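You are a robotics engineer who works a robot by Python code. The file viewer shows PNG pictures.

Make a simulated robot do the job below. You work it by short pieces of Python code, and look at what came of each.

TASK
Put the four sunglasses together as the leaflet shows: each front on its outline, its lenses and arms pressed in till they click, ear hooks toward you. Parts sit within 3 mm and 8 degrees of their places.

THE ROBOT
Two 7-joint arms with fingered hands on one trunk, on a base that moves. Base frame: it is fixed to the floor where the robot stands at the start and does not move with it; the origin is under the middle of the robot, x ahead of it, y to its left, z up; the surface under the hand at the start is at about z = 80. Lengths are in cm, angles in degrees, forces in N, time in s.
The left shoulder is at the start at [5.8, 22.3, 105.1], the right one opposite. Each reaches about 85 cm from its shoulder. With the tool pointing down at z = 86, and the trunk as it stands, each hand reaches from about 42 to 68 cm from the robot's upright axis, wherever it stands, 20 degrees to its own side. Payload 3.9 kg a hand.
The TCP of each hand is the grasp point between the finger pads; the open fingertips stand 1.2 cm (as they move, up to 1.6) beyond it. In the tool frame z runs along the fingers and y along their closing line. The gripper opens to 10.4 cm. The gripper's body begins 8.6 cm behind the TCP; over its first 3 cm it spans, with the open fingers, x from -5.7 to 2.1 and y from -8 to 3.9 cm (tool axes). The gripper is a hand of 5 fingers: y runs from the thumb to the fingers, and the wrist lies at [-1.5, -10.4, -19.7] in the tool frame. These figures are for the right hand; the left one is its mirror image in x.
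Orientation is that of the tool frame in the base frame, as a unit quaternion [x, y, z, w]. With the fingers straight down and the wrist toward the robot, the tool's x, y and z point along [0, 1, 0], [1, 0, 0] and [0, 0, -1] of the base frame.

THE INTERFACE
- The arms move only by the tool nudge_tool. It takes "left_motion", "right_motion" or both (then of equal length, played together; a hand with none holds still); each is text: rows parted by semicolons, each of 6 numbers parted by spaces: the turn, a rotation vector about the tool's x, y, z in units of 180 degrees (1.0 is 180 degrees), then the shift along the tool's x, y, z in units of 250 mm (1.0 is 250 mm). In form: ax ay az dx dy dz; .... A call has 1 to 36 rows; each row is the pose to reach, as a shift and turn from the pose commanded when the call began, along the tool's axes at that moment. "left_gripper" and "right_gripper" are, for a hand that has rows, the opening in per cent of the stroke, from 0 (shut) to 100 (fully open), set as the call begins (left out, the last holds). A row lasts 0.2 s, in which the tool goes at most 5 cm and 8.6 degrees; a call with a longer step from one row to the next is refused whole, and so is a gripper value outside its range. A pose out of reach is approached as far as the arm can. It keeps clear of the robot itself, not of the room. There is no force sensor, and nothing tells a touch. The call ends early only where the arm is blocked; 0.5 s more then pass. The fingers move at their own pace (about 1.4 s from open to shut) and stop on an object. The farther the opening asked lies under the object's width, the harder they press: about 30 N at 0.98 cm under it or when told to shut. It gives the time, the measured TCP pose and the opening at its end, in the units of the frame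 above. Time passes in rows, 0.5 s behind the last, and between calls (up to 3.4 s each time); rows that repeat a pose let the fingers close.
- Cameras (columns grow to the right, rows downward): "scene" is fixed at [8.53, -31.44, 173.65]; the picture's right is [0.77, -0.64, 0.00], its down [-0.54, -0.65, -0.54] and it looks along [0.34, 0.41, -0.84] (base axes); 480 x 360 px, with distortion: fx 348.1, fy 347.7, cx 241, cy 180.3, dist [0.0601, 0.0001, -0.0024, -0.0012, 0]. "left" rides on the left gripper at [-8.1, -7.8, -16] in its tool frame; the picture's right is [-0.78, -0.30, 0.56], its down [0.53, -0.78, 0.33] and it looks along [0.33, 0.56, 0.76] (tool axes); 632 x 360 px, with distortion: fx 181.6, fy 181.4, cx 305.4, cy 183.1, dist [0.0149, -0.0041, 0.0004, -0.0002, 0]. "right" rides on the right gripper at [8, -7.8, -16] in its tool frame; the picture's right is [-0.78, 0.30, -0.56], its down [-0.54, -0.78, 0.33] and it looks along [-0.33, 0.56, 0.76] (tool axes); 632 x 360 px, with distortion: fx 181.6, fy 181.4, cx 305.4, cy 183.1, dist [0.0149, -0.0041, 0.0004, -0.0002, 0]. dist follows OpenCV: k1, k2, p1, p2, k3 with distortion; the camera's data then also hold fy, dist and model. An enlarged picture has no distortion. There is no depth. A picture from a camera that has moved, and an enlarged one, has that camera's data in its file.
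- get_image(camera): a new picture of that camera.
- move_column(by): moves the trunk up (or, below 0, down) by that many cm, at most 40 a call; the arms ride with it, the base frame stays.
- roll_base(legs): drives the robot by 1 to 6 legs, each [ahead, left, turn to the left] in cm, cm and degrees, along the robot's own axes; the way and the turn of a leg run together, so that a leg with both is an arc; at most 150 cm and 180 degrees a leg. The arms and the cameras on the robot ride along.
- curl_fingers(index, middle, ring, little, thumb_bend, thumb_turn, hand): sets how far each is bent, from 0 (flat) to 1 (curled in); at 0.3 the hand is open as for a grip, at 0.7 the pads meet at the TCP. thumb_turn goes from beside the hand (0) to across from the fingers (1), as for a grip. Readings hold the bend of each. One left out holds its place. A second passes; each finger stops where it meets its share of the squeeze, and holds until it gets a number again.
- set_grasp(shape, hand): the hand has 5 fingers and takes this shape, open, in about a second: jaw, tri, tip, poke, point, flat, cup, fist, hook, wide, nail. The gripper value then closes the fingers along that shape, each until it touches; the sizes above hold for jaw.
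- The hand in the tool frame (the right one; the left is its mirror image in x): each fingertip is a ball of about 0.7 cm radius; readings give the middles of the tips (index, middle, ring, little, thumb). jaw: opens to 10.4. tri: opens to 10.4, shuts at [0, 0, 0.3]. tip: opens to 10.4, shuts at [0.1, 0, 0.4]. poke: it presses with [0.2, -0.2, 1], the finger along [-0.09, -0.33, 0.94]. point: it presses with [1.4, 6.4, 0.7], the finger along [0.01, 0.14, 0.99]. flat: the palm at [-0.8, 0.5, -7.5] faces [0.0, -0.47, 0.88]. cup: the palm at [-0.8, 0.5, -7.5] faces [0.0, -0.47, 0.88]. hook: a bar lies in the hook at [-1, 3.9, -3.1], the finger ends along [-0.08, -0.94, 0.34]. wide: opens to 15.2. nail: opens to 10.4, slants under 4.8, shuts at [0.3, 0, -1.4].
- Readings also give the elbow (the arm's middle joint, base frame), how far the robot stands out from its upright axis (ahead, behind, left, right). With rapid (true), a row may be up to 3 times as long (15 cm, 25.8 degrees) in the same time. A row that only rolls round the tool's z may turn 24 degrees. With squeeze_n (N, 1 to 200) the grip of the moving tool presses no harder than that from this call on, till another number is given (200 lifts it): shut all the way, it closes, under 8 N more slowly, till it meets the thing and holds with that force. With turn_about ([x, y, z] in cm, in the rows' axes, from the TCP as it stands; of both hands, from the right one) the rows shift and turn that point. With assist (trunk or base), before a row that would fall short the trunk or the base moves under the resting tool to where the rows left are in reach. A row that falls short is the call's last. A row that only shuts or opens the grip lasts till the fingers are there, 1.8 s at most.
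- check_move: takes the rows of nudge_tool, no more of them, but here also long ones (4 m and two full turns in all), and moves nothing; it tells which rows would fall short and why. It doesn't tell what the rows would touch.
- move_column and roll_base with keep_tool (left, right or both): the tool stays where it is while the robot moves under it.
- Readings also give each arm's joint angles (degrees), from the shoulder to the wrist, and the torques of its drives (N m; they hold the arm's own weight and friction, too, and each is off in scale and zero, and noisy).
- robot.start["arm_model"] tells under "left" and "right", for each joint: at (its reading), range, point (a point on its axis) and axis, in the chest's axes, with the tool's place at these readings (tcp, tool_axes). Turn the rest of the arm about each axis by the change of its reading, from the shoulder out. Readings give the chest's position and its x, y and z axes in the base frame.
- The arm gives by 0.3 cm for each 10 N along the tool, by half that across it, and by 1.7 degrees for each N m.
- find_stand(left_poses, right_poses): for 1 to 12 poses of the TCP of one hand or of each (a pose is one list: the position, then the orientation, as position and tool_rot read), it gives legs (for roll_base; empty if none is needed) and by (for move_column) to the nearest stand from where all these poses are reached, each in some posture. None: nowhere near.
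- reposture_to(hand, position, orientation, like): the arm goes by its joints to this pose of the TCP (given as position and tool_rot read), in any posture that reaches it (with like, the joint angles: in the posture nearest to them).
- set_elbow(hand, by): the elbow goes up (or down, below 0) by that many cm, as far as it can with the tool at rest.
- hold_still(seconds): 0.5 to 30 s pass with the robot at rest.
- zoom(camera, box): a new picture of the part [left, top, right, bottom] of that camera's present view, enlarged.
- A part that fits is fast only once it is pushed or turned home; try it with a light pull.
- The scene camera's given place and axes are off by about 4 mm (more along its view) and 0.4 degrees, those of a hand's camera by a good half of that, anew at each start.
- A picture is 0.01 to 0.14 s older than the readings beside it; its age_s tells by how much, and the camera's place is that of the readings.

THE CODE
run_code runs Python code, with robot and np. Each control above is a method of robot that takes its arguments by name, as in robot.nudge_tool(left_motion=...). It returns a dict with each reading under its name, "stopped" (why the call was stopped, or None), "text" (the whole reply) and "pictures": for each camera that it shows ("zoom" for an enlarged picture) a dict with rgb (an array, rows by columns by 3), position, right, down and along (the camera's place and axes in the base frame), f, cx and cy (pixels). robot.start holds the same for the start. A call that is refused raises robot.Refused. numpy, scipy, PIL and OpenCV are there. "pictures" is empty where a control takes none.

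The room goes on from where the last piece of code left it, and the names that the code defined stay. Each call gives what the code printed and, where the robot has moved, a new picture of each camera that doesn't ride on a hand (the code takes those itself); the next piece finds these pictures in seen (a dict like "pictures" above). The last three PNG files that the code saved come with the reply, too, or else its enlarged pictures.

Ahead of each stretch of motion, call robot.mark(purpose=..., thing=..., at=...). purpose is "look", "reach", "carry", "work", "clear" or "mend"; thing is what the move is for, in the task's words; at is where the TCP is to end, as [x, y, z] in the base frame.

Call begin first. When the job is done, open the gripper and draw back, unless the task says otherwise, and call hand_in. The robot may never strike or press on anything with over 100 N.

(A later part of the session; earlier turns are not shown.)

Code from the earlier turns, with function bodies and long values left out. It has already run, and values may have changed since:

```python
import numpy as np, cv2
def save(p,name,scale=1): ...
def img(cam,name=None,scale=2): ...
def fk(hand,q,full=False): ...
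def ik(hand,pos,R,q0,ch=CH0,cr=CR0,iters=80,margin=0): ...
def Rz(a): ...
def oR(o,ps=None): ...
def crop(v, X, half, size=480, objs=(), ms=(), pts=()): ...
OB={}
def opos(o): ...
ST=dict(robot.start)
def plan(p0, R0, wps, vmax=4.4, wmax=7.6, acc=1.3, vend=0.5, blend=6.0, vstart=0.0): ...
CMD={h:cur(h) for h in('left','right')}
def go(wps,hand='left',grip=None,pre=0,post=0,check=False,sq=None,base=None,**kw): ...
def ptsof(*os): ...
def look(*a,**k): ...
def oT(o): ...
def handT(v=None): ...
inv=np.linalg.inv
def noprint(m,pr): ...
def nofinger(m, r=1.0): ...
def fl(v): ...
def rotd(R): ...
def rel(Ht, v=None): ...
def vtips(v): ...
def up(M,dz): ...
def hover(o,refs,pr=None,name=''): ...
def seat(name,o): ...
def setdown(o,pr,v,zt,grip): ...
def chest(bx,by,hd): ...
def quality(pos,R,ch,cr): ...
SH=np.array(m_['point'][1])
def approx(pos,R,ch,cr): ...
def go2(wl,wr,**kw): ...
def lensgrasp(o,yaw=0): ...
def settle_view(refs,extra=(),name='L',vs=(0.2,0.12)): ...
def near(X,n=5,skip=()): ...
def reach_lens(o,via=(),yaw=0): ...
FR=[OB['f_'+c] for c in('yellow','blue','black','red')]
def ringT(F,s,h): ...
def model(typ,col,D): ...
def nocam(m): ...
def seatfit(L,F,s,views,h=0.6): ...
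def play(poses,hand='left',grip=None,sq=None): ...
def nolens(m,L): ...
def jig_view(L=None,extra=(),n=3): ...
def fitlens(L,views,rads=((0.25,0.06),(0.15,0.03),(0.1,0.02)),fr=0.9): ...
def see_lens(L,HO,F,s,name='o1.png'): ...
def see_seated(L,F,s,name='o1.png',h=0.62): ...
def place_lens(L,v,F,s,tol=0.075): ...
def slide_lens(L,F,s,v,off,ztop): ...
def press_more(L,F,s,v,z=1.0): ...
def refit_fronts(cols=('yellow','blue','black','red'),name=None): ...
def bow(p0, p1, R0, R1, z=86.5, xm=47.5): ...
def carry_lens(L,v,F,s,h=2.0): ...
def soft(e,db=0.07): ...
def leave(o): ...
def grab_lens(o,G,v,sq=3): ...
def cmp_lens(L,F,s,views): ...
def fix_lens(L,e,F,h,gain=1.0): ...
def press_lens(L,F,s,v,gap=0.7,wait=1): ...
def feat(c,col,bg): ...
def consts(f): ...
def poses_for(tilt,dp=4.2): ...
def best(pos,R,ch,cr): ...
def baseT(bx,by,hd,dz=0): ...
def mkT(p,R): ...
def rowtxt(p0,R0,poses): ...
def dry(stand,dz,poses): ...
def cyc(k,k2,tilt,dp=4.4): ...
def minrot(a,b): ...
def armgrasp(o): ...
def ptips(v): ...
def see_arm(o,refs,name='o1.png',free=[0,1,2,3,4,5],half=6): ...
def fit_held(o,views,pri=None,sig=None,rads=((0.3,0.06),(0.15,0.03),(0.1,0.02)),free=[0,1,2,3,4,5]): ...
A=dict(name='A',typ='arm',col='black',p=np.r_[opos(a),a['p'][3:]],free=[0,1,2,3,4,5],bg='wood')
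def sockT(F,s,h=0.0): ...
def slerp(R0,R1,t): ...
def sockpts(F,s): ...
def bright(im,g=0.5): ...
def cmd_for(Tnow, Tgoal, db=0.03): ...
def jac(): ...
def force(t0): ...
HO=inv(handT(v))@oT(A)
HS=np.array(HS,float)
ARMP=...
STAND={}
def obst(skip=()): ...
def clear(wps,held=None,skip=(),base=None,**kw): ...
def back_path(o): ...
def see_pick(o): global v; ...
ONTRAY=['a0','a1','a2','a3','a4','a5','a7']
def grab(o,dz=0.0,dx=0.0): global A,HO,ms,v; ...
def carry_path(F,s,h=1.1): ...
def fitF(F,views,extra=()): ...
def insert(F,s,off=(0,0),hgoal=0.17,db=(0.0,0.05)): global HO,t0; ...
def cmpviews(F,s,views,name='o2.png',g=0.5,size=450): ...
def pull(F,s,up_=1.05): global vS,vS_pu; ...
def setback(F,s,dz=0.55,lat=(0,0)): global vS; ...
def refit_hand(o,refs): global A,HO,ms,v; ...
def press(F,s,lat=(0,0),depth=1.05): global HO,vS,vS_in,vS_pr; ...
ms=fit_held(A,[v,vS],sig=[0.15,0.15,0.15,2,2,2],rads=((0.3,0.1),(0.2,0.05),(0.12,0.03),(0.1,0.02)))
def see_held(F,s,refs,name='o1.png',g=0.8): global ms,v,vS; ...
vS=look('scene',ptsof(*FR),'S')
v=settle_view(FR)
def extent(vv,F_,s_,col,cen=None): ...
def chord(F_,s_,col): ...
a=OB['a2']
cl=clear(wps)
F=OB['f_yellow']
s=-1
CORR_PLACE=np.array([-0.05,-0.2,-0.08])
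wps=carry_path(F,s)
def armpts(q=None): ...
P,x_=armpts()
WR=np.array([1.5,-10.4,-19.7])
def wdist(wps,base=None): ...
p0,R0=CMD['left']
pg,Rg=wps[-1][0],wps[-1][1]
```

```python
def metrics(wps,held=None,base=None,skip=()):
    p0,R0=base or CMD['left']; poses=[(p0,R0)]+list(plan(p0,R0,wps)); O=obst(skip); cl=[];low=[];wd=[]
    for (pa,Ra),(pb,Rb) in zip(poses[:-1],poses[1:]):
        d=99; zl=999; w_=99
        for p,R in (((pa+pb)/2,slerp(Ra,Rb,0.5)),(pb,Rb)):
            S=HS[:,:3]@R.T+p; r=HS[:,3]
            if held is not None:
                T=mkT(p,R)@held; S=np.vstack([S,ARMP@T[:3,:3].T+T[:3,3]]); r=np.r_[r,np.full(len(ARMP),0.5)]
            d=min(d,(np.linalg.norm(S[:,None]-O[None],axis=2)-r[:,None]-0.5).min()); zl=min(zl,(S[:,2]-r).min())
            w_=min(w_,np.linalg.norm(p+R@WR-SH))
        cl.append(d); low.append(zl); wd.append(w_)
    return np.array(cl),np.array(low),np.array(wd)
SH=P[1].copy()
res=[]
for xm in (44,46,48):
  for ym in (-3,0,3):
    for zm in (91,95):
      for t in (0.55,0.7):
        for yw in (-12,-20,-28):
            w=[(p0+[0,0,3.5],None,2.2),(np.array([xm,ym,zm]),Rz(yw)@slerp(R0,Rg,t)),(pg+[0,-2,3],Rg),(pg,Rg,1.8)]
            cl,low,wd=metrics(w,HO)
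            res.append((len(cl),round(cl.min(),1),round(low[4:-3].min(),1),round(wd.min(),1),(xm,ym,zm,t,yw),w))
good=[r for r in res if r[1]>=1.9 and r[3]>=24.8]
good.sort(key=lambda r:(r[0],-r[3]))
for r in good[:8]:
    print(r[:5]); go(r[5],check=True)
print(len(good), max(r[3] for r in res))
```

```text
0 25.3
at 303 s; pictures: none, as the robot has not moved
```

```python
for r in sorted(res,key=lambda r:-r[3])[:6]: print(r[:5])
res=[]
for xm in (46,48.5):
  for ym in (0,5):
    for zm in (98,103):
      for t in (0.4,0.55):
        for yw in (0,-15):
          for z2,t2,y2 in ((95,0.95,0),(99,0.85,1.5),(93,1,-1)):
            w=[(p0+[0,0,3.5],None,2.2),(np.array([xm,ym,zm]),Rz(yw)@slerp(R0,Rg,t)),(np.array([pg[0]+0.5,pg[1]+y2,z2]),Rz(yw*0.3)@slerp(R0,Rg,t2)),(pg+[0,0,2.5],Rg),(pg,Rg,1.8)]
            cl,low,wd=metrics(w,HO)
            res.append((len(cl),round(cl.min(),1),round(low[4:-3].min(),1),round(wd.min(),1),(xm,ym,zm,t,yw,z2),w))
for r in sorted(res,key=lambda r:-r[3])[:10]: print(r[:5])
```

```text
(19, np.float64(-0.7), np.float64(85.1), np.float64(25.3), (48, 3, 91, 0.7, -28))
(19, np.float64(-0.4), np.float64(86.0), np.float64(25.2), (48, 3, 95, 0.7, -28))
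(19, np.float64(0.2), np.float64(85.1), np.float64(25.1), (46, 3, 91, 0.7, -28))
(19, np.float64(-0.7), np.float64(85.1), np.float64(25.1), (48, 0, 91, 0.7, -28))
(19, np.float64(0.5), np.float64(86.0), np.float64(25.0), (46, 3, 95, 0.7, -28))
(19, np.float64(0.3), np.float64(86.0), np.float64(25.0), (48, 0, 95, 0.7, -28))
(18, np.float64(1.8), np.float64(87.9), np.float64(26.5), (48.5, 5, 103, 0.55, -15, 95))
(18, np.float64(3.1), np.float64(87.8), np.float64(26.4), (46, 5, 103, 0.55, -15, 99))
(18, np.float64(3.1), np.float64(87.9), np.float64(26.4), (48.5, 0, 103, 0.4, -15, 99))
(18, np.float64(3.0), np.float64(87.9), np.float64(26.4), (48.5, 0, 103, 0.55, -15, 99))
(18, np.float64(2.5), np.float64(87.3), np.float64(26.4), (48.5, 5, 98, 0.55, -15, 99))
(19, np.float64(3.1), np.float64(87.7), np.float64(26.4), (48.5, 5, 103, 0.4, -15, 99))
(18, np.float64(3.1), np.float64(87.8), np.float64(26.4), (48.5, 5, 103, 0.55, -15, 99))
(19, np.float64(3.1), np.float64(87.7), np.float64(26.2), (46, 5, 103, 0.4, -15, 99))
(18, np.float64(3.1), np.float64(87.9), np.float64(26.2), (48.5, 5, 98, 0.4, -15, 99))
(18, np.float64(0.4), np.float64(87.4), np.float64(26.1), (48.5, 5, 98, 0.55, -15, 95))
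at 303 s; pictures: none, as the robot has not moved
```

```python
cand=[r for r in sorted(res,key=lambda r:-r[3]) if r[1]>=2.4][:6]
for r in cand:
    print(r[:5]); go(r[5],check=True)
```

```text
(18, np.float64(3.1), np.float64(87.8), np.float64(26.4), (46, 5, 103, 0.55, -15, 99))
18 rows: every row is in reach
left fingertips at the last pose, as now bent (base frame): [[44.4, 16.8, 88.0], [42.8, 22.1, 90.1], [42.3, 23.6, 89.1], [42.1, 24.7, 88.4], [42.3, 16.7, 88.0]]
(18, np.float64(3.1), np.float64(87.9), np.float64(26.4), (48.5, 0, 103, 0.4, -15, 99))
18 rows: every row is in reach
left fingertips at the last pose, as now bent (base frame): [[44.4, 16.8, 88.0], [42.8, 22.1, 90.1], [42.3, 23.6, 89.1], [42.1, 24.7, 88.4], [42.3, 16.7, 88.0]]
(18, np.float64(3.0), np.float64(87.9), np.float64(26.4), (48.5, 0, 103, 0.55, -15, 99))
18 rows: every row is in reach
left fingertips at the last pose, as now bent (base frame): [[44.4, 16.8, 88.0], [42.8, 22.1, 90.1], [42.3, 23.6, 89.1], [42.1, 24.7, 88.4], [42.3, 16.7, 88.0]]
(18, np.float64(2.5), np.float64(87.3), np.float64(26.4), (48.5, 5, 98, 0.55, -15, 99))
18 rows: every row is in reach
left fingertips at the last pose, as now bent (base frame): [[44.4, 16.8, 88.0], [42.8, 22.1, 90.1], [42.3, 23.6, 89.1], [42.1, 24.7, 88.4], [42.3, 16.7, 88.0]]
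(19, np.float64(3.1), np.float64(87.7), np.float64(26.4), (48.5, 5, 103, 0.4, -15, 99))
19 rows: every row is in reach
left fingertips at the last pose, as now bent (base frame): [[44.4, 16.8, 88.0], [42.8, 22.1, 90.1], [42.3, 23.6, 89.1], [42.1, 24.7, 88.4], [42.3, 16.7, 88.0]]
(18, np.float64(3.1), np.float64(87.8), np.float64(26.4), (48.5, 5, 103, 0.55, -15, 99))
18 rows: every row is in reach
left fingertips at the last pose, as now bent (base frame): [[44.4, 16.8, 88.0], [42.8, 22.1, 90.1], [42.3, 23.6, 89.1], [42.1, 24.7, 88.4], [42.3, 16.7, 88.0]]
at 303 s; pictures: scene
```

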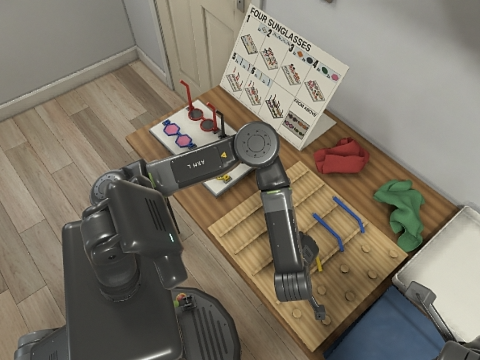

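```python
wps=cand[1][5]
robot.mark(purpose='carry',thing='yellow arm (first)',at=fl((sockT(F,s,0.12)@inv(HO))[:3,3]))
go(wps); print(ST['left_elbow'],ST['left_fingertips'])
t0=np.array(ST['left_joint torques'])
img('left','l.png',2)
refs=[OB[n] for n in ONTRAY]+[OB['f_black']]
E=see_held(F,s,refs)
```

```text
left t 307.7 pos [43.74 17.03 88.16] rot [-60.04  -0.76   6.45] w 0.37 stop None q [133.2, 138.3, -121.8, 136.8, 94.5, -42.3, 43.6]
   18 rows; off the command by [0.101 0.134 0.139] [0.14 0.28 0.27]
[4.16, 44.4, 91.51] [[-0.07, 0.84, 0.51], [0.79, -0.28, -5.82], [2.65, -0.5, -6.55], [3.74, -0.57, -7.08], [-0.04, -1.21, 0.2]]
view [-0.005  0.034 -0.049] [0.13  0.019 0.032] a3/L 58/61 0.022; a5/L 59/61 0.014; a7/L 59/61 0.007; f_black/L 6/66 0.016;
A/L 37/61 0.017; A/S 13/61 0.007; fit-hand [-0.06  0.   -0.05  0.95  2.35 -1.35]
in front [-0.09 -0.02  1.04] [ 1.089  2.806 -1.243]
at 308 s; pictures: scene, l.png, o1.png
```

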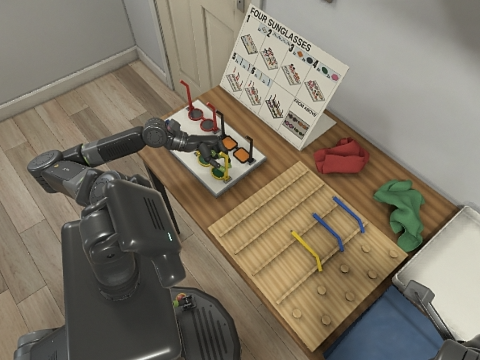

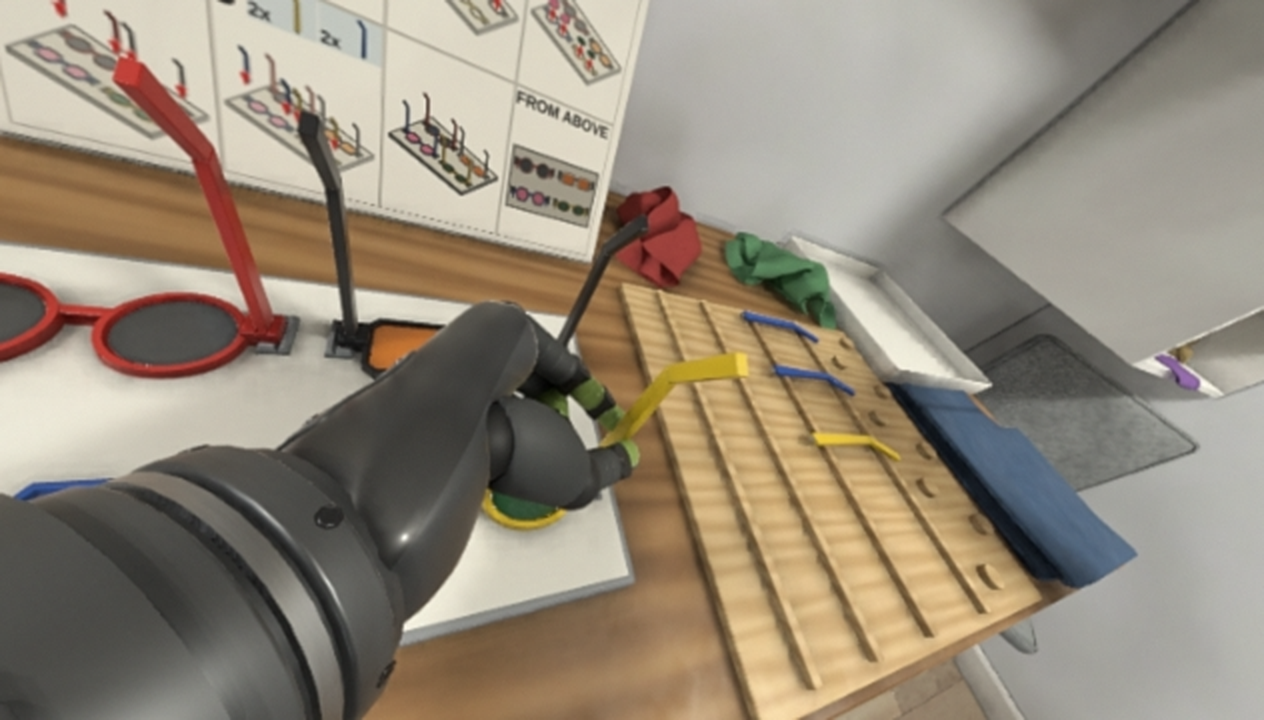

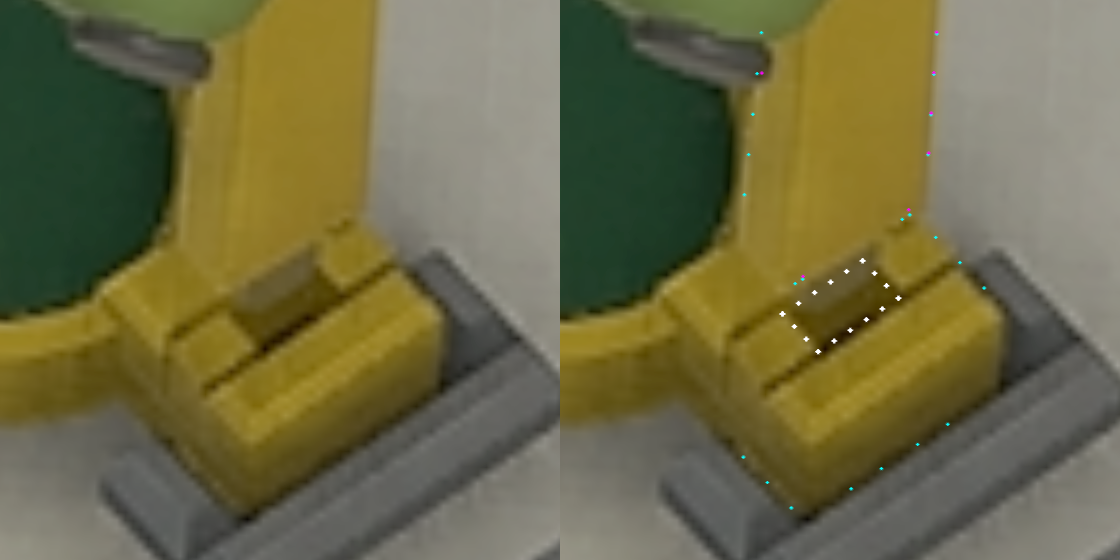

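```python
refs=[OB[n] for n in ONTRAY]+[OB['f_red']]
HO=inv(handT(v))@oT(A)
E=see_held(F,s,refs)
save(np.hstack([crop(v,opos(A)+[0,0,8],6,size=700,objs=[A],ms=ms[:1],pts=ptips(v)),crop(vS,opos(A)+[0,0,6],6,size=700,objs=[A],ms=ms[1:],pts=ptips(v))]),'o2.png')
print(np.round((ptips(v)-opos(A))@oR(A),2))
```

```text
view [ 0.028  0.045 -0.038] [ 0.143  0.002 -0.015] a3/L 59/61 0.020; a5/L 59/61 0.006; a7/L 59/61 0.006; f_red/L 40/67 0.014;
A/L 37/61 0.013; A/S 12/61 0.004; fit-hand [-0.02  0.   -0.02  0.05  0.17 -0.25]
in front [-0.08 -0.    1.03] [ 1.162  2.961 -1.538]
[[ 0.99 -4.06 -0.07]
 [-1.07 -4.17  0.06]]
at 308 s; pictures: o1.png, o2.png
```

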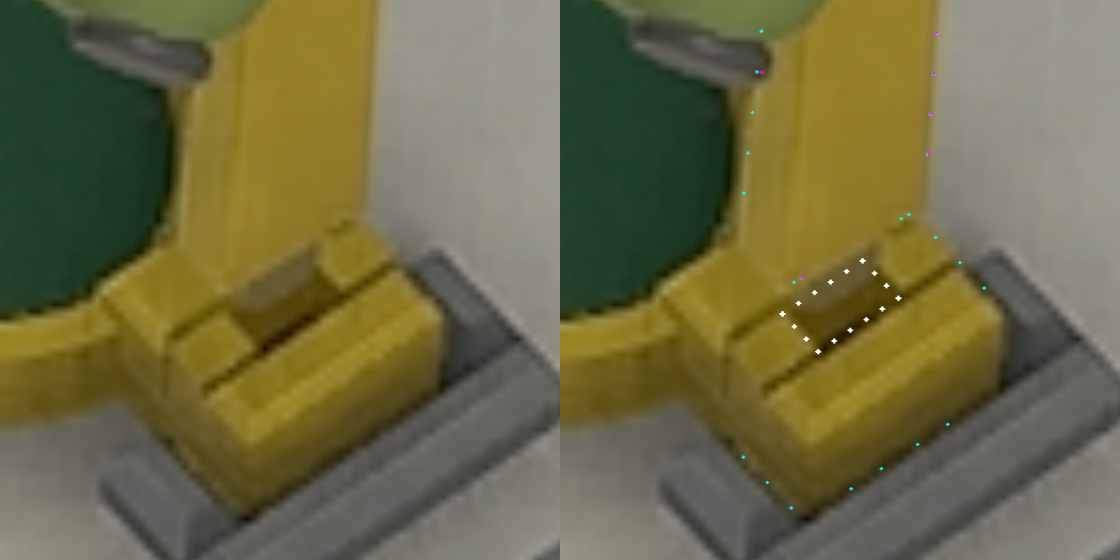

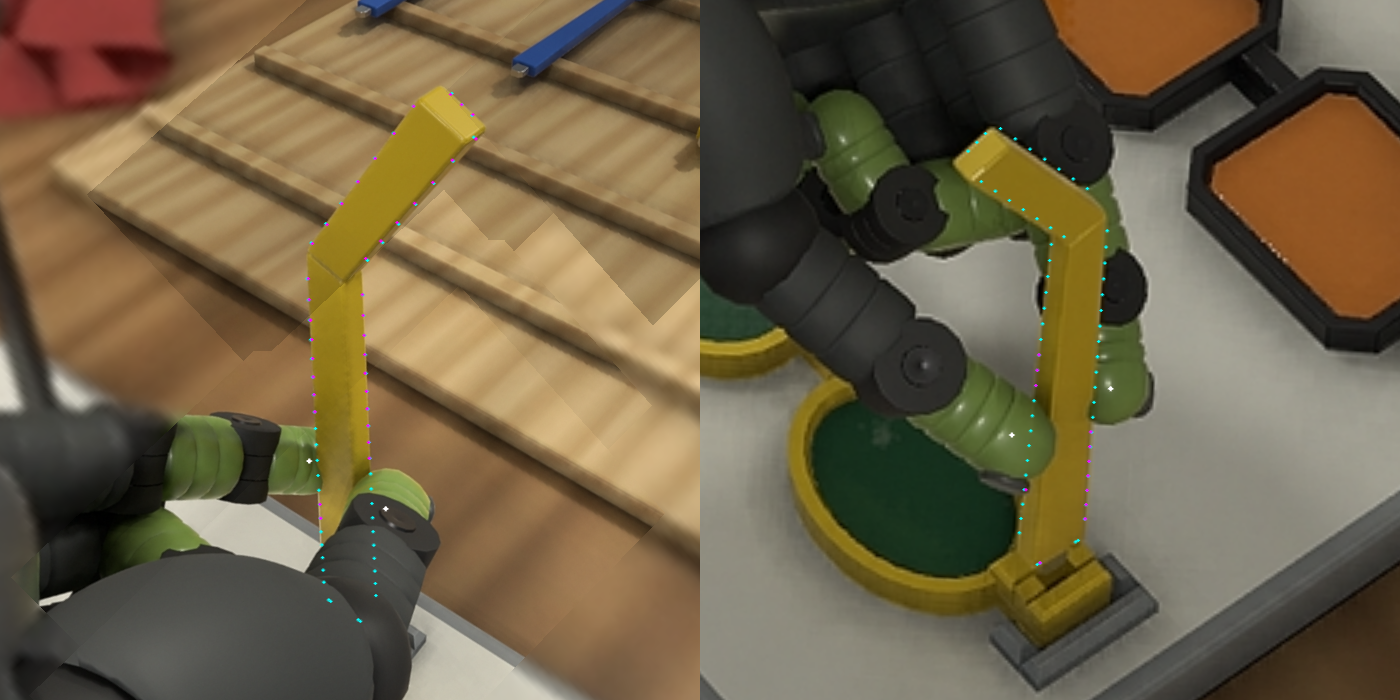

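```python
insert(F,s,off=(0.03,-0.02),db=(0.0,0.02))
E=see_held(F,s,refs)
```

```text
shift [ 0.11 -0.01 -1.03] [-0.11  0.07  0.  ]
left t 308.9 pos [43.47 17.2  87.28] rot [-61.33  -4.34   6.12] w 0.37 stop None q [126.2, 138.4, -123.0, 137.5, 97.2, -31.5, 37.7]
   4 rows; off the command by [-0.059  0.229  0.11 ] [0.03 0.13 0.18] torques [-1.14, -5.58, 6.89, 2.11, 0.33, 0.74, -0.04]
force [-7.8  7.   2.8]
view [ 0.094 -0.089  0.031] [0.185 0.021 0.024] a3/L 55/61 0.032; a5/L 59/61 0.006; a7/L 59/61 0.008; f_red/L 41/67 0.015;
A/L 39/61 0.011; A/S 13/61 0.006; fit-hand [ 0.02  0.07  0.03  0.89 -0.36 -0.16]
in front [-0.02  0.01  0.23] [ 0.804 -0.724 -0.257]
at 309 s; pictures: scene, o1.png
```

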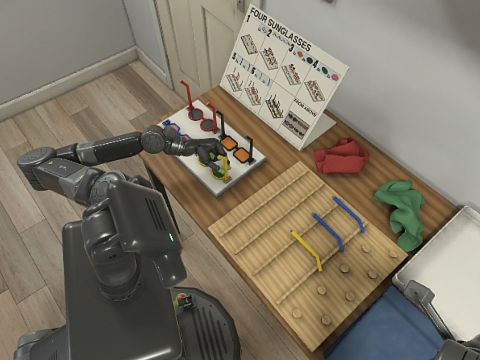

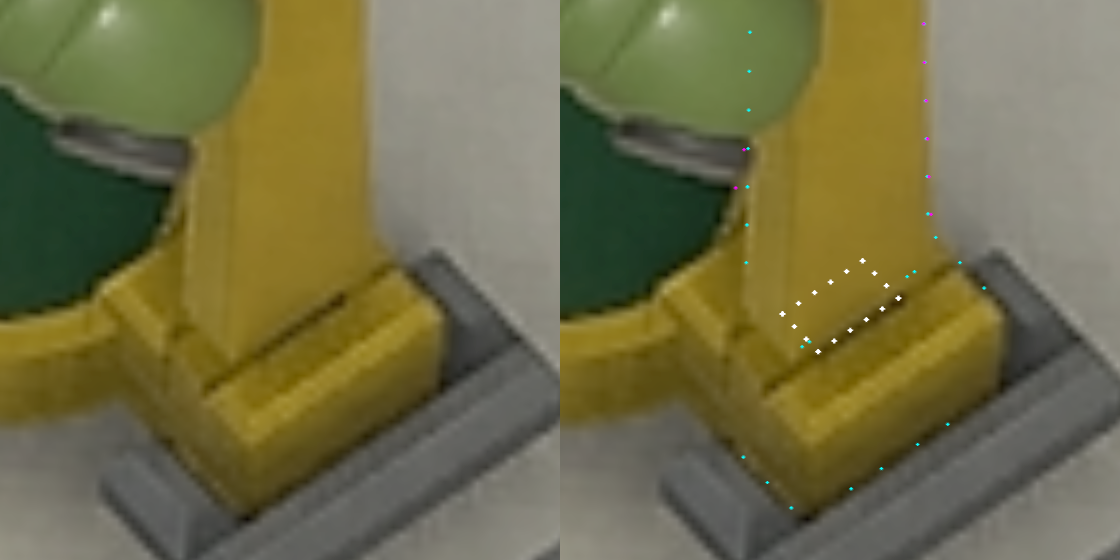

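```python
t0=np.array(ST['left_joint torques'])
press(F,s,lat=(0.0,0.03),depth=1.1); cmpviews(F,s,[vS_in,vS_pr],g=1.0)
```

```text
left t 310.3 pos [43.59 17.16 86.66] rot [-61.66  -4.77   5.88] w 0.28 stop None q [118.2, 134.4, -122.2, 136.7, 102.9, -22.9, 32.8]
   5 rows; off the command by [0.061 0.159 0.59 ] [-0.27 -0.37  0.18] torques [-3.08, -4.2, 2.76, 0.51, -0.5, -0.65, -0.3]
force [-0.1 -0.4 -9.7]
at 310 s; pictures: scene, o2.png
```

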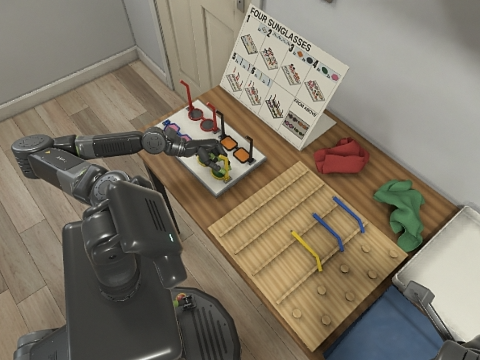

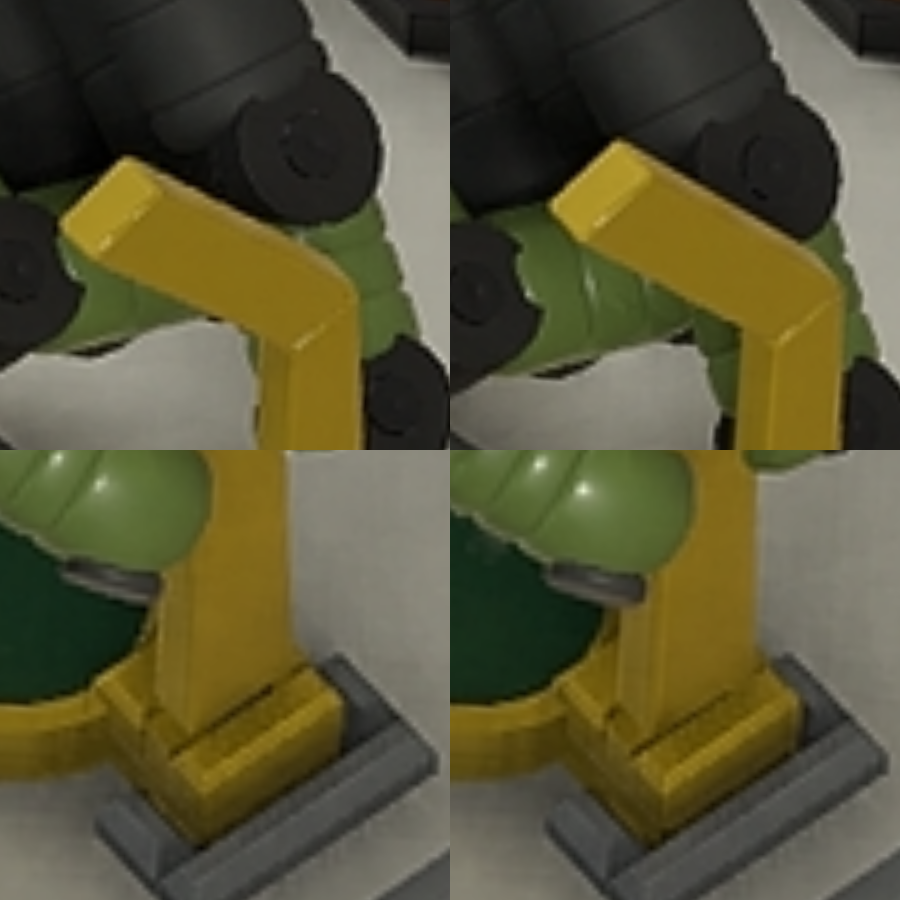

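```python
p0,R0=CMD['left']
play([(p0+[-0.03,0,-0.3],R0)]); print(force(t0))
vS_pr=look('scene',np.vstack([ptsof(A),ptsof(F)]),'S')
pull(F,s,up_=1.35)
```

```text
left t 311.0 pos [43.51 17.02 86.67] rot [-61.77  -5.03   5.62] w 0.29 stop None q [118.3, 134.5, -122.9, 136.6, 103.1, -22.5, 32.1]
   1 rows; off the command by [0.011 0.019 0.9  ] [-0.36 -0.71  0.1 ] torques [-4.81, -3.93, 0.67, 0.18, -0.93, -1.44, -0.41]
[ -0.6  -1.5 -14.9]
left t 311.9 pos [43.38 17.05 87.24] rot [-61.33  -4.34   6.12] w 0.29 stop None q [116.6, 134.3, -120.2, 137.7, 102.3, -23.1, 34.9]
   3 rows; off the command by [-0.119  0.049  0.12 ] [0.03 0.13 0.18] torques [-0.91, -4.47, 7.47, 2.4, 0.29, 1.06, -0.01]
force [-2.7  3.   3.2]
at 312 s; pictures: scene, o1.png
```

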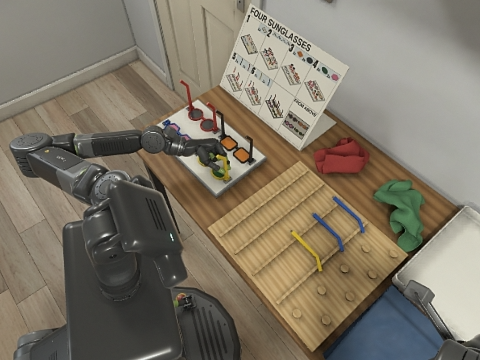

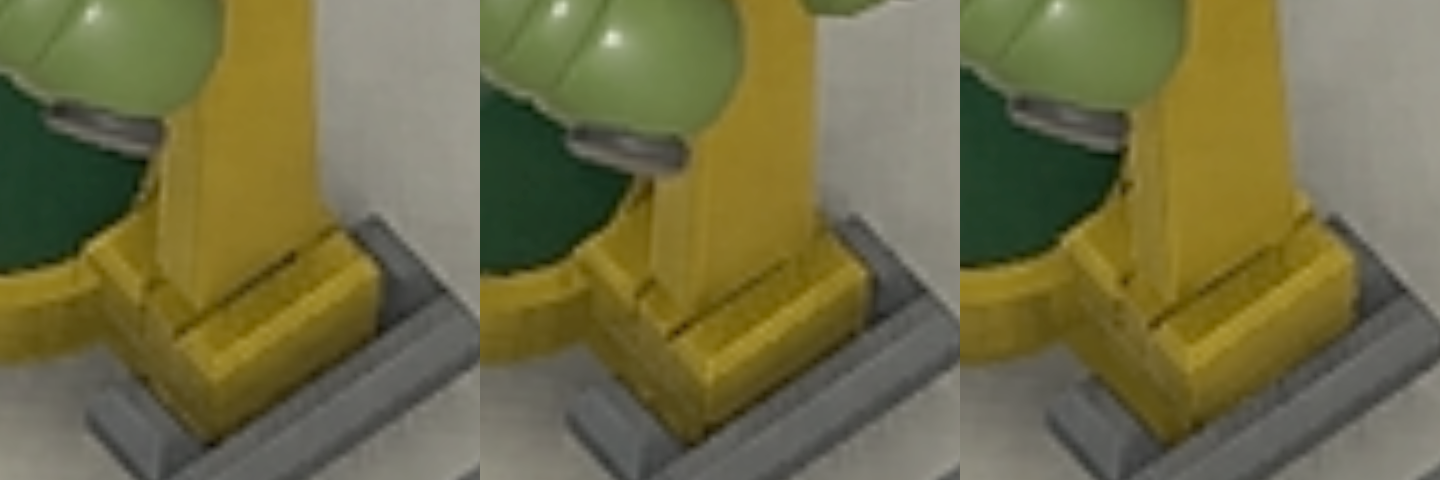

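```python
setback(F,s,dz=0.38,lat=(0.03,0))
STAND['y1']=sockT(F,s,0.1); SH=armpts()[0][1]
a=OB['a3']; CORR_PICK=np.array([-0.05,-0.22,-0.05])
G=armgrasp(a); pg,Rg=G[:3,3]+CORR_PICK,G[:3,:3]; p0,R0=CMD['left']
res=[]
for dx in (0,1.5,3):
  for dy,z2 in ((4.5,100),(6,101)):
    for t2 in (0.1,0.2):
      for yw in (0,-10):
        for x3,z3,t3 in ((47,102,0.5),(49,102,0.55),(47,103,0.45)):
            w=[(p0+[0,2.8,1.5],R0,2.5),(np.array([p0[0]+dx,p0[1]+dy,z2]),Rz(yw)@slerp(R0,Rg,t2)),(np.array([x3,12,z3]),Rz(yw)@slerp(R0,Rg,t3)),(pg+[0,0.5,5.5],Rg),(pg,Rg,1.6)]
            cl,low,wd=metrics(w)
            res.append((len(cl),float(round(cl[3:].min(),1)),float(round(wd.min(),1)),(dx,dy,t2,yw,x3,z3),w))
cand=[r for r in sorted(res,key=lambda r:(-min(r[2],26.5),r[0])) if r[1]>=2.2][:6]
for r in cand: print(r[:4]); go(r[4],check=True)
```

```text
left t 312.6 pos [43.53 17.12 86.94] rot [-61.26  -4.42   6.13] w 0.29 stop None q [117.0, 134.1, -121.1, 137.2, 102.5, -22.8, 34.1]
   2 rows; off the command by [0.001 0.119 0.2  ] [0.1  0.06 0.23] torques [-0.89, -3.29, 6.32, 1.98, 0.17, 0.81, -0.12]
force [-4.3  4.8  2.3]
(20, 2.4, 27.0, (0, 4.5, 0.1, -10, 47, 103))
20 rows: every row is in reach
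left fingertips at the last pose, as now bent (base frame): [[47.3, -13.6, 81.9], [46.0, -15.9, 87.8], [45.8, -14.8, 89.3], [45.6, -14.0, 90.4], [45.4, -13.6, 82.2]]
(20, 2.5, 26.8, (0, 4.5, 0.2, -10, 47, 102))
20 rows: every row is in reach
left fingertips at the last pose, as now bent (base frame): [[47.3, -13.6, 81.9], [46.0, -15.9, 87.8], [45.8, -14.8, 89.3], [45.6, -14.0, 90.4], [45.4, -13.6, 82.2]]
(20, 2.5, 27.0, (0, 4.5, 0.2, -10, 47, 103))
20 rows: every row is in reach
left fingertips at the last pose, as now bent (base frame): [[47.3, -13.6, 81.9], [46.0, -15.9, 87.8], [45.8, -14.8, 89.3], [45.6, -14.0, 90.4], [45.4, -13.6, 82.2]]
(20, 3.0, 26.8, (0, 6, 0.2, -10, 47, 102))
20 rows: every row is in reach
left fingertips at the last pose, as now bent (base frame): [[47.3, -13.6, 81.9], [46.0, -15.9, 87.8], [45.8, -14.8, 89.3], [45.6, -14.0, 90.4], [45.4, -13.6, 82.2]]
(20, 2.9, 27.0, (0, 6, 0.2, -10, 47, 103))
20 rows: every row is in reach
left fingertips at the last pose, as now bent (base frame): [[47.3, -13.6, 81.9], [46.0, -15.9, 87.8], [45.8, -14.8, 89.3], [45.6, -14.0, 90.4], [45.4, -13.6, 82.2]]
(20, 2.2, 27.0, (1.5, 4.5, 0.2, -10, 47, 103))
20 rows: every row is in reach
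left fingertips at the last pose, as now bent (base frame): [[47.3, -13.6, 81.9], [46.0, -15.9, 87.8], [45.8, -14.8, 89.3], [45.6, -14.0, 90.4], [45.4, -13.6, 82.2]]
at 313 s; pictures: scene, o1.png
```

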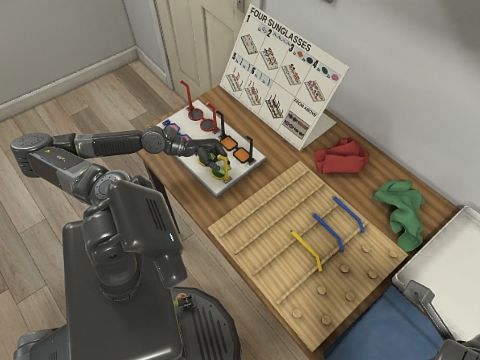

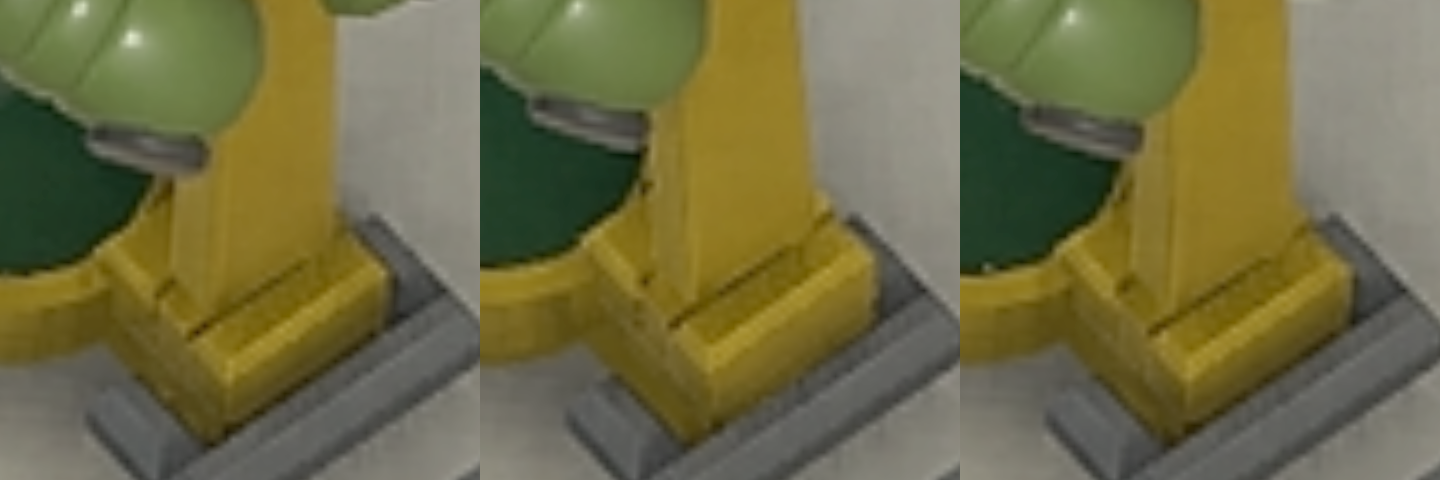

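```python
def simarm(wps,q0=None,base=None,verbose=True):
    p0,R0=base or CMD['left']; q=np.array(ST['left_joint angles'],float) if q0 is None else np.array(q0,float)
    cr=np.array(ST['chest axes']).T; ch=np.array(ST['chest position']); O=obst(); out=[]
    poses=[(p0,R0)]+list(plan(p0,R0,wps))
    for (pa,Ra),(pb,Rb) in zip(poses[:-1],poses[1:]):
        for t in (0.5,1):
            q,e,P=ik('left',pa+t*(pb-pa),slerp(Ra,Rb,t),q,ch,cr,iters=15,margin=0)
        S=np.vstack([P[2]+np.linspace(0,1,8)[:,None]*(P[3]-P[2]),P[3]+np.linspace(0,1,10)[:,None]*(P[5]-P[3])])
        r=np.r_[np.full(7,5.5),6.8,6.8,np.full(9,4.8)]
        d=(np.linalg.norm(S[:,None]-O[None],axis=2)-r[:,None]-0.5).min()
        out.append((P[3],d,e))
    if verbose:
        print('elbow',[tuple(int(round(x)) for x in o[0]) for o in out]); print('arm clear',np.round([o[1] for o in out],1)); print('end q',np.round(q,1),'err',round(max(o[2] for o in out),2))
    return q
wps=cand[3][4]; q=simarm(wps)
```

```text
elbow [(3, 46, 97), (2, 46, 97), (3, 47, 98), (5, 47, 99), (7, 48, 101), (11, 49, 103), (16, 49, 104), (22, 48, 106), (29, 45, 106), (35, 40, 107), (40, 34, 107), (44, 28, 108), (45, 22, 110), (45, 16, 112), (45, 11, 112), (44, 8, 112), (44, 6, 111), (44, 6, 110), (44, 5, 109), (44, 5, 108)]
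arm clear [14.7 14.7 14.7 16.  18.2 20.1 20.4 19.3 16.9 12.5  8.2  6.8  8.3  8.7  9.8 10.4 10.3 10.   9.6  9.3]
end q [ 106.7    5.2 -107.2   96.6   66.6 -112.4  100.3] err 0.02
at 313 s; pictures: none, as the robot has not moved
```

```python
robot.mark(purpose='reach',thing='yellow arm (second)',at=fl(wps[-1][0]))
go(wps,grip=2.8,pre=2)
see_pick(a)
```

```text
left t 318.9 pos [ 46.54 -13.66  82.41] rot [30.25 -2.21  1.07] w 3.03 stop None q [114.7, 2.7, -115.7, 97.8, 75.3, -104.0, 104.1]
   22 rows; off the command by [0.025 0.205 0.107] [0.25 0.31 0.13]
view [ 0.02  -0.102 -0.04 ] [-0.069 -0.147 -0.116] a3/L 44/61 0.016; a5/L 49/61 0.007; a7/L 61/61 0.012;
hand-goal [ 0.   -0.15 -0.02] [-0.032  0.323  0.035] tips [[2.13, -4.1, 0.03], [-2.17, -4.17, -0.02]] elbow [42.71, 4.23, 112.69]
at 319 s; pictures: scene, o1.png
```

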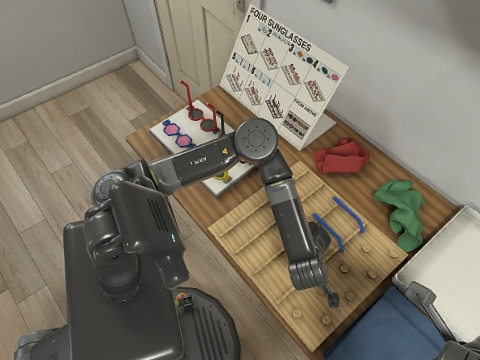

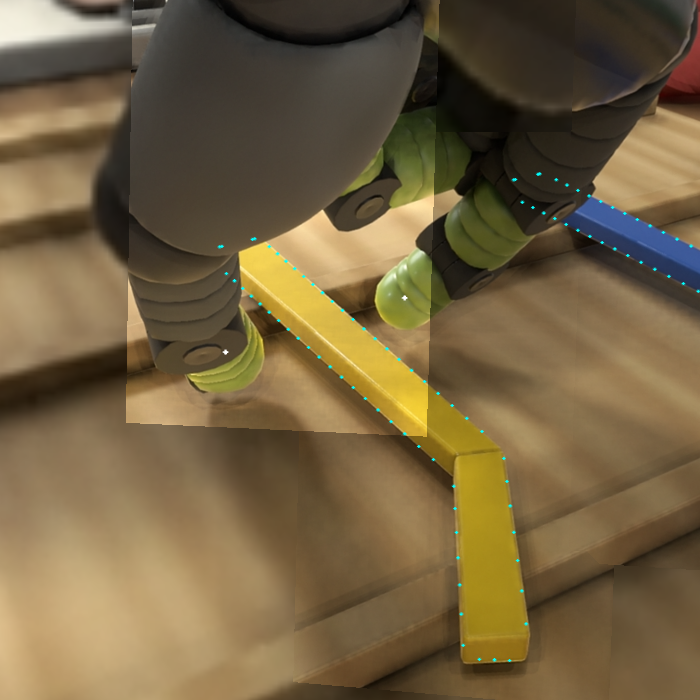

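```python
grab(a,dz=0.03,dx=0.0); print(ST['left_fingertips'],ST['left_gripper_width'])
F=OB['f_yellow']; s=1; SH=armpts()[0][1]
def carry_search(F,s,h=1.1):
    p0,R0=CMD['left']; Ht=sockT(F,s,h)@inv(HO); pg,Rg=Ht[:3,3]+CORR_PLACE,Ht[:3,:3]
    ymax=max(T[1,3] for T in STAND.values() if T[0,3]<47); res=[]
    for xm in sorted({46.5,max(46.5,(p0[0]+2*pg[0])/3)}):
      for ym in (6,10):
        for t in (0.4,0.5):
          for yw in (0,-10):
            for t2 in (0.75,0.88):
                w=[(p0+[0,0,3.5],None,2.2),(np.array([xm,ym,103.5]),Rz(yw)@slerp(R0,Rg,t))]
                if pg[1]-ymax>8: w+=[(np.array([pg[0]+0.7,ymax+6,104.5]),Rz(yw*0.5)@slerp(R0,Rg,t2)),(pg+[0,0,6],Rg)]
                else: w+=[(np.array([pg[0]+1,ymax-3,104.5]),Rz(yw*0.5)@slerp(R0,Rg,t2)),(np.array([pg[0],pg[1]+1.5,104]),Rg),(pg+[0,0.6,6],Rg)]
                w.append((pg,Rg,1.8))
                cl,low,wd=metrics(w,HO)
                res.append((len(cl),float(round(cl.min(),1)),float(round(wd.min(),1)),(xm,ym,t,yw,t2),w))
    return [r for r in sorted(res,key=lambda r:(-min(r[2],27),r[0],-r[1])) if r[1]>=2.2][:4]
cand=carry_search(F,s)
for r in cand: print(r[:4]); go(r[4],check=True)
q=simarm(cand[0][4])
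```

```text
left t 321.1 pos [ 46.54 -13.66  82.41] rot [30.25 -2.21  1.23] w 0.8 stop None q [114.7, 2.7, -115.7, 97.8, 75.3, -104.1, 104.1]
   2 rows; off the command by [0.025 0.205 0.077] [0.25 0.27 0.29] torques [13.55, 2.13, 7.03, -1.92, -0.35, -0.45, 0.02]
view [ 0.111 -0.108 -0.128] [-0.016 -0.04  -0.008] a5/L 51/61 0.005; a7/L 61/61 0.013;
A/L 36/61 0.015; [ 0.02  0.   -0.01  0.58  0.65 -0.93] tips [[1.07, -4.15, -0.05], [-1.07, -4.14, -0.06]]
[[-0.09, 0.93, 0.39], [0.89, -0.42, -5.44], [2.51, -0.67, -6.15], [3.64, -0.69, -6.81], [0.02, -1.21, 0.33]] 0.8
Traceback (most recent call last):
  File "code159", line 21, in <module>
    q=simarm(cand[0][4])
             ~~~~^^^
IndexError: list index out of range
at 321 s; pictures: scene, o1.png
```

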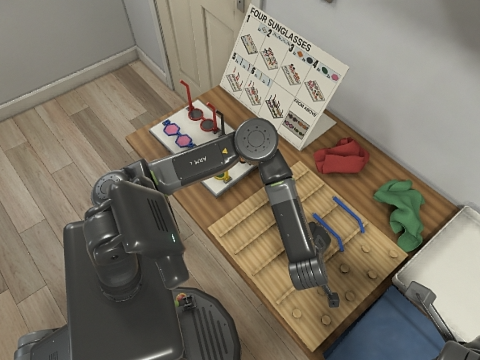

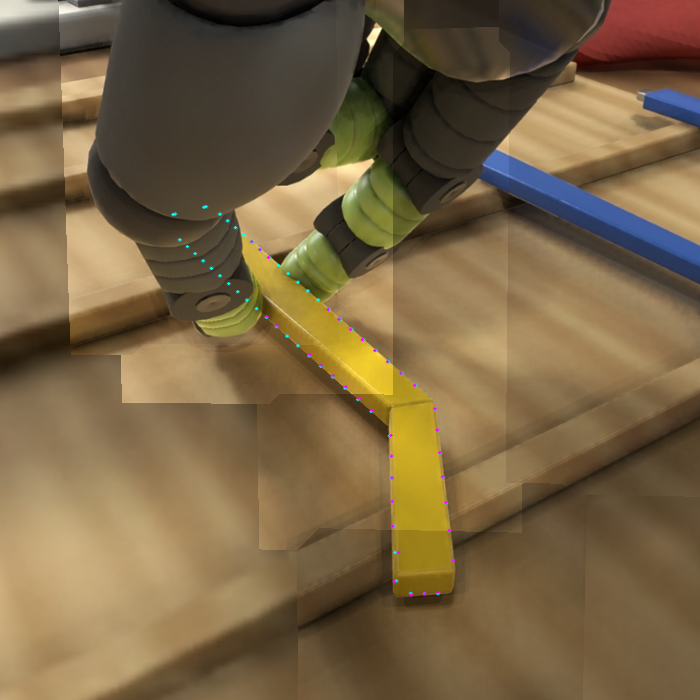

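```python
def carry_search(F,s,h=1.1,mc=1.0,back=(0,)):
    p0,R0=CMD['left']; Ht=sockT(F,s,h)@inv(HO); pg,Rg=Ht[:3,3]+CORR_PLACE,Ht[:3,:3]
    ymax=max(T[1,3] for T in STAND.values() if T[0,3]<47); res=[]
    for xm in sorted({46.5,max(46.5,(p0[0]+2*pg[0])/3)}):
      for ym in (6,10):
        for t in (0.4,0.5):
          for yw in (0,-10):
            for t2 in (0.75,0.88):
              for b in back:
                w=[(p0+[0,0,3.5],None,2.2),(np.array([xm,ym,103.5]),Rz(yw)@slerp(R0,Rg,t))]
                if pg[1]-ymax>8: w+=[(np.array([pg[0]-b,ymax+6,104.5]),slerp(R0,Rg,t2)),(pg+[-b,0,5],Rg)]
                else: w+=[(np.array([pg[0]+1,ymax-3,104.5]),slerp(R0,Rg,t2)),(np.array([pg[0]-b,pg[1]+1.5,104]),Rg),(pg+[-b,0.6,5],Rg)]
                w.append((pg,Rg,1.8))
                cl,low,wd=metrics(w,HO)
                res.append((len(cl),float(round(cl.min(),1)),float(round(wd.min(),1)),(xm,ym,t,yw,t2,b),w))
    return [r for r in sorted(res,key=lambda r:(-min(r[2],27),-min(r[1],2.3),r[0])) if r[1]>=mc][:4]
cand=carry_search(F,s,back=(0,0.8))
for r in cand: print(r[:4]); go(r[4],check=True)
clear(cand[0][4],held=HO); q=simarm(cand[0][4])
```

```text
(20, 2.7, 27.0, (46.5, 6, 0.4, -10, 0.75, 0.8))
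20 rows: every row is in reach
left fingertips at the last pose, as now bent (base frame): [[43.8, 30.3, 88.1], [42.0, 35.7, 90.2], [41.5, 37.1, 89.2], [41.4, 38.2, 88.5], [41.7, 30.2, 88.2]]
(20, 2.7, 27.1, (46.5, 6, 0.5, -10, 0.75, 0.8))
20 rows: every row is in reach
left fingertips at the last pose, as now bent (base frame): [[43.8, 30.3, 88.1], [42.0, 35.7, 90.2], [41.5, 37.1, 89.2], [41.4, 38.2, 88.5], [41.7, 30.2, 88.2]]
(20, 2.7, 27.0, (46.5, 6, 0.5, -10, 0.88, 0.8))
20 rows: every row is in reach
left fingertips at the last pose, as now bent (base frame): [[43.8, 30.3, 88.1], [42.0, 35.7, 90.2], [41.5, 37.1, 89.2], [41.4, 38.2, 88.5], [41.7, 30.2, 88.2]]
(20, 2.7, 27.3, (46.5, 10, 0.5, -10, 0.75, 0.8))
20 rows: every row is in reach
left fingertips at the last pose, as now bent (base frame): [[43.8, 30.3, 88.1], [42.0, 35.7, 90.2], [41.5, 37.1, 89.2], [41.4, 38.2, 88.5], [41.7, 30.2, 88.2]]
clear [25.  24.8 23.3 20.5 17.5 14.5 12.   9.8  7.3  5.1  4.1  4.3  5.6  6.1  4.2  3.   2.7  2.9  3.6  4.2]
low [81.5 82.8 84.9 87.  89.2 91.7 94.1 96.5 98.4 99.4 99.5 99.2 97.9 95.2 91.7 89.1 87.2 85.5 83.8 82.8]
elbow [(43, 4, 113), (43, 5, 114), (43, 8, 116), (43, 13, 118), (43, 19, 119), (41, 25, 119), (39, 32, 118), (36, 37, 116), (32, 42, 112), (28, 45, 108), (23, 47, 103), (19, 47, 99), (15, 47, 94), (12, 45, 90), (9, 43, 87), (7, 41, 85), (7, 40, 84), (6, 40, 84), (4, 40, 85), (4, 41, 86)]
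arm clear [12.9 13.4 13.4 13.5 14.2 15.4 16.9 17.7 18.  18.5 20.7 22.9 23.4 21.9 18.7 16.6 15.6 14.9 14.4 14.1]
end q [ 145.4  147.  -108.3  115.8  110.2  -70.8   20.7] err 0.01
at 321 s; pictures: scene
```

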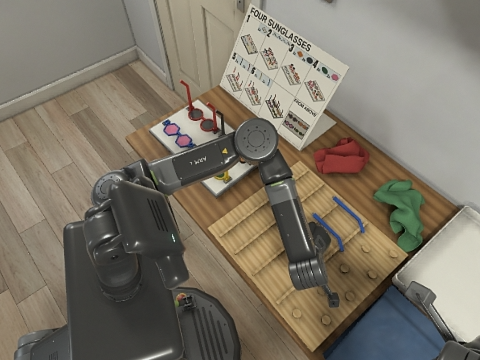

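```python
wps=cand[1][4]
robot.mark(purpose='carry',thing='yellow arm (second)',at=fl((sockT(F,s,0.12)@inv(HO))[:3,3]))
go(wps); print(ST['left_elbow'],ST['left_fingertips'])
t0=np.array(ST['left_joint torques'])
img('left','l.png',1)
vS=look('scene',ptsof(*FR),'S')
for f_ in (OB['f_yellow'],OB['f_black'],OB['f_red']): fitF(f_,[vS])
refs=[OB[n] for n in ONTRAY]+[OB['f_black'],OB['f_yellow'],OB['f_red']]
E=see_held(F,s,refs,g=1.0)
```

```text
left t 326.4 pos [42.96 30.58 88.25] rot [-60.41  -1.61   5.95] w 0.72 stop None q [138.1, 144.9, -108.4, 116.1, 114.8, -64.7, 18.2]
   20 rows; off the command by [0.035 0.17  0.102] [ 0.11  0.06 -0.05]
[2.03, 42.18, 88.63] [[-0.09, 0.93, 0.39], [0.87, -0.27, -5.83], [2.5, -0.46, -6.59], [3.71, -0.63, -7.03], [-0.05, -1.15, 0.32]]
front f_yellow/S 56/60 0.031; [ 0.022 -0.032  0.039] [42.6  23.51 81.8 ] 2.63
front f_black/S 60/66 0.024; [-0.     0.001  0.009] [53.03 24.01 81.8 ] 2.53
front f_red/S 42/67 0.013; [-0.033 -0.01   0.516] [52.19 41.59 81.8 ] 2.94
view [0.05  0.016 0.043] [ 0.011 -0.024 -0.067] a5/L 47/61 0.007; a7/L 60/61 0.008; f_black/L 34/66 0.023; f_yellow/L 37/60 0.038; f_red/L 24/67 0.035;
A/L 35/61 0.013; A/S 19/61 0.014; fit-hand [-0.06 -0.03  0.1   0.02  1.6   0.68]
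in front [-0.05  0.01  1.26] [0.307 1.628 0.484]
at 326 s; pictures: scene, l.png, o1.png
```

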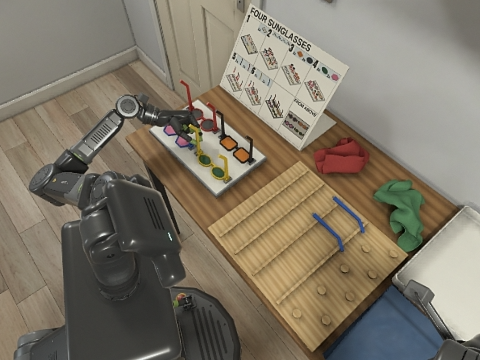

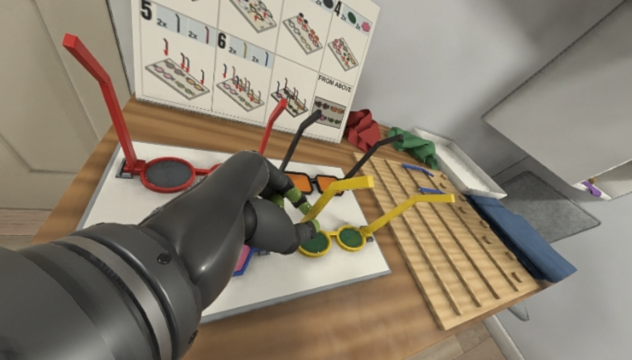

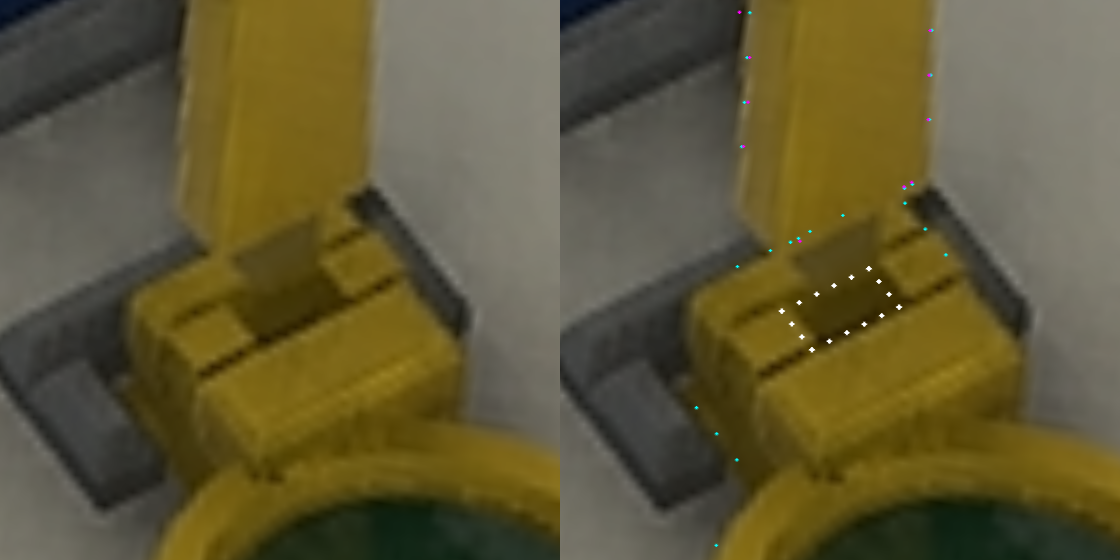

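```python
insert(F,s,off=(0.06,0.03),db=(0.0,0.02))
t0=np.array(ST['left_joint torques'])
E=see_held(F,s,refs,g=1.0)
```

```text
shift [ 0.11  0.03 -1.26] [-0.01  0.03  0.  ]
left t 327.7 pos [42.93 30.73 87.27] rot [-60.97  -2.81   4.68] w 0.7 stop None q [132.5, 144.1, -110.5, 114.8, 120.9, -58.9, 11.1]
   4 rows; off the command by [0.011 0.294 0.214] [-0.12  0.08 -0.04] torques [-2.24, -8.37, 7.33, 2.32, 0.5, 0.5, -0.05]
force [-1.3  0.4 -1.4]
view [ 0.038  0.065 -0.04 ] [-0.007 -0.109  0.067] a5/L 20/61 0.006; a7/L 60/61 0.011; f_black/L 37/66 0.027; f_yellow/L 39/60 0.038; f_red/L 21/67 0.040;
A/L 38/61 0.013; A/S 21/61 0.017; fit-hand [ 0.02 -0.12  0.06 -1.2   0.04  0.3 ]
in front [0.03 0.01 0.28] [-1.583  0.255  0.368]
at 328 s; pictures: scene, o1.png
```

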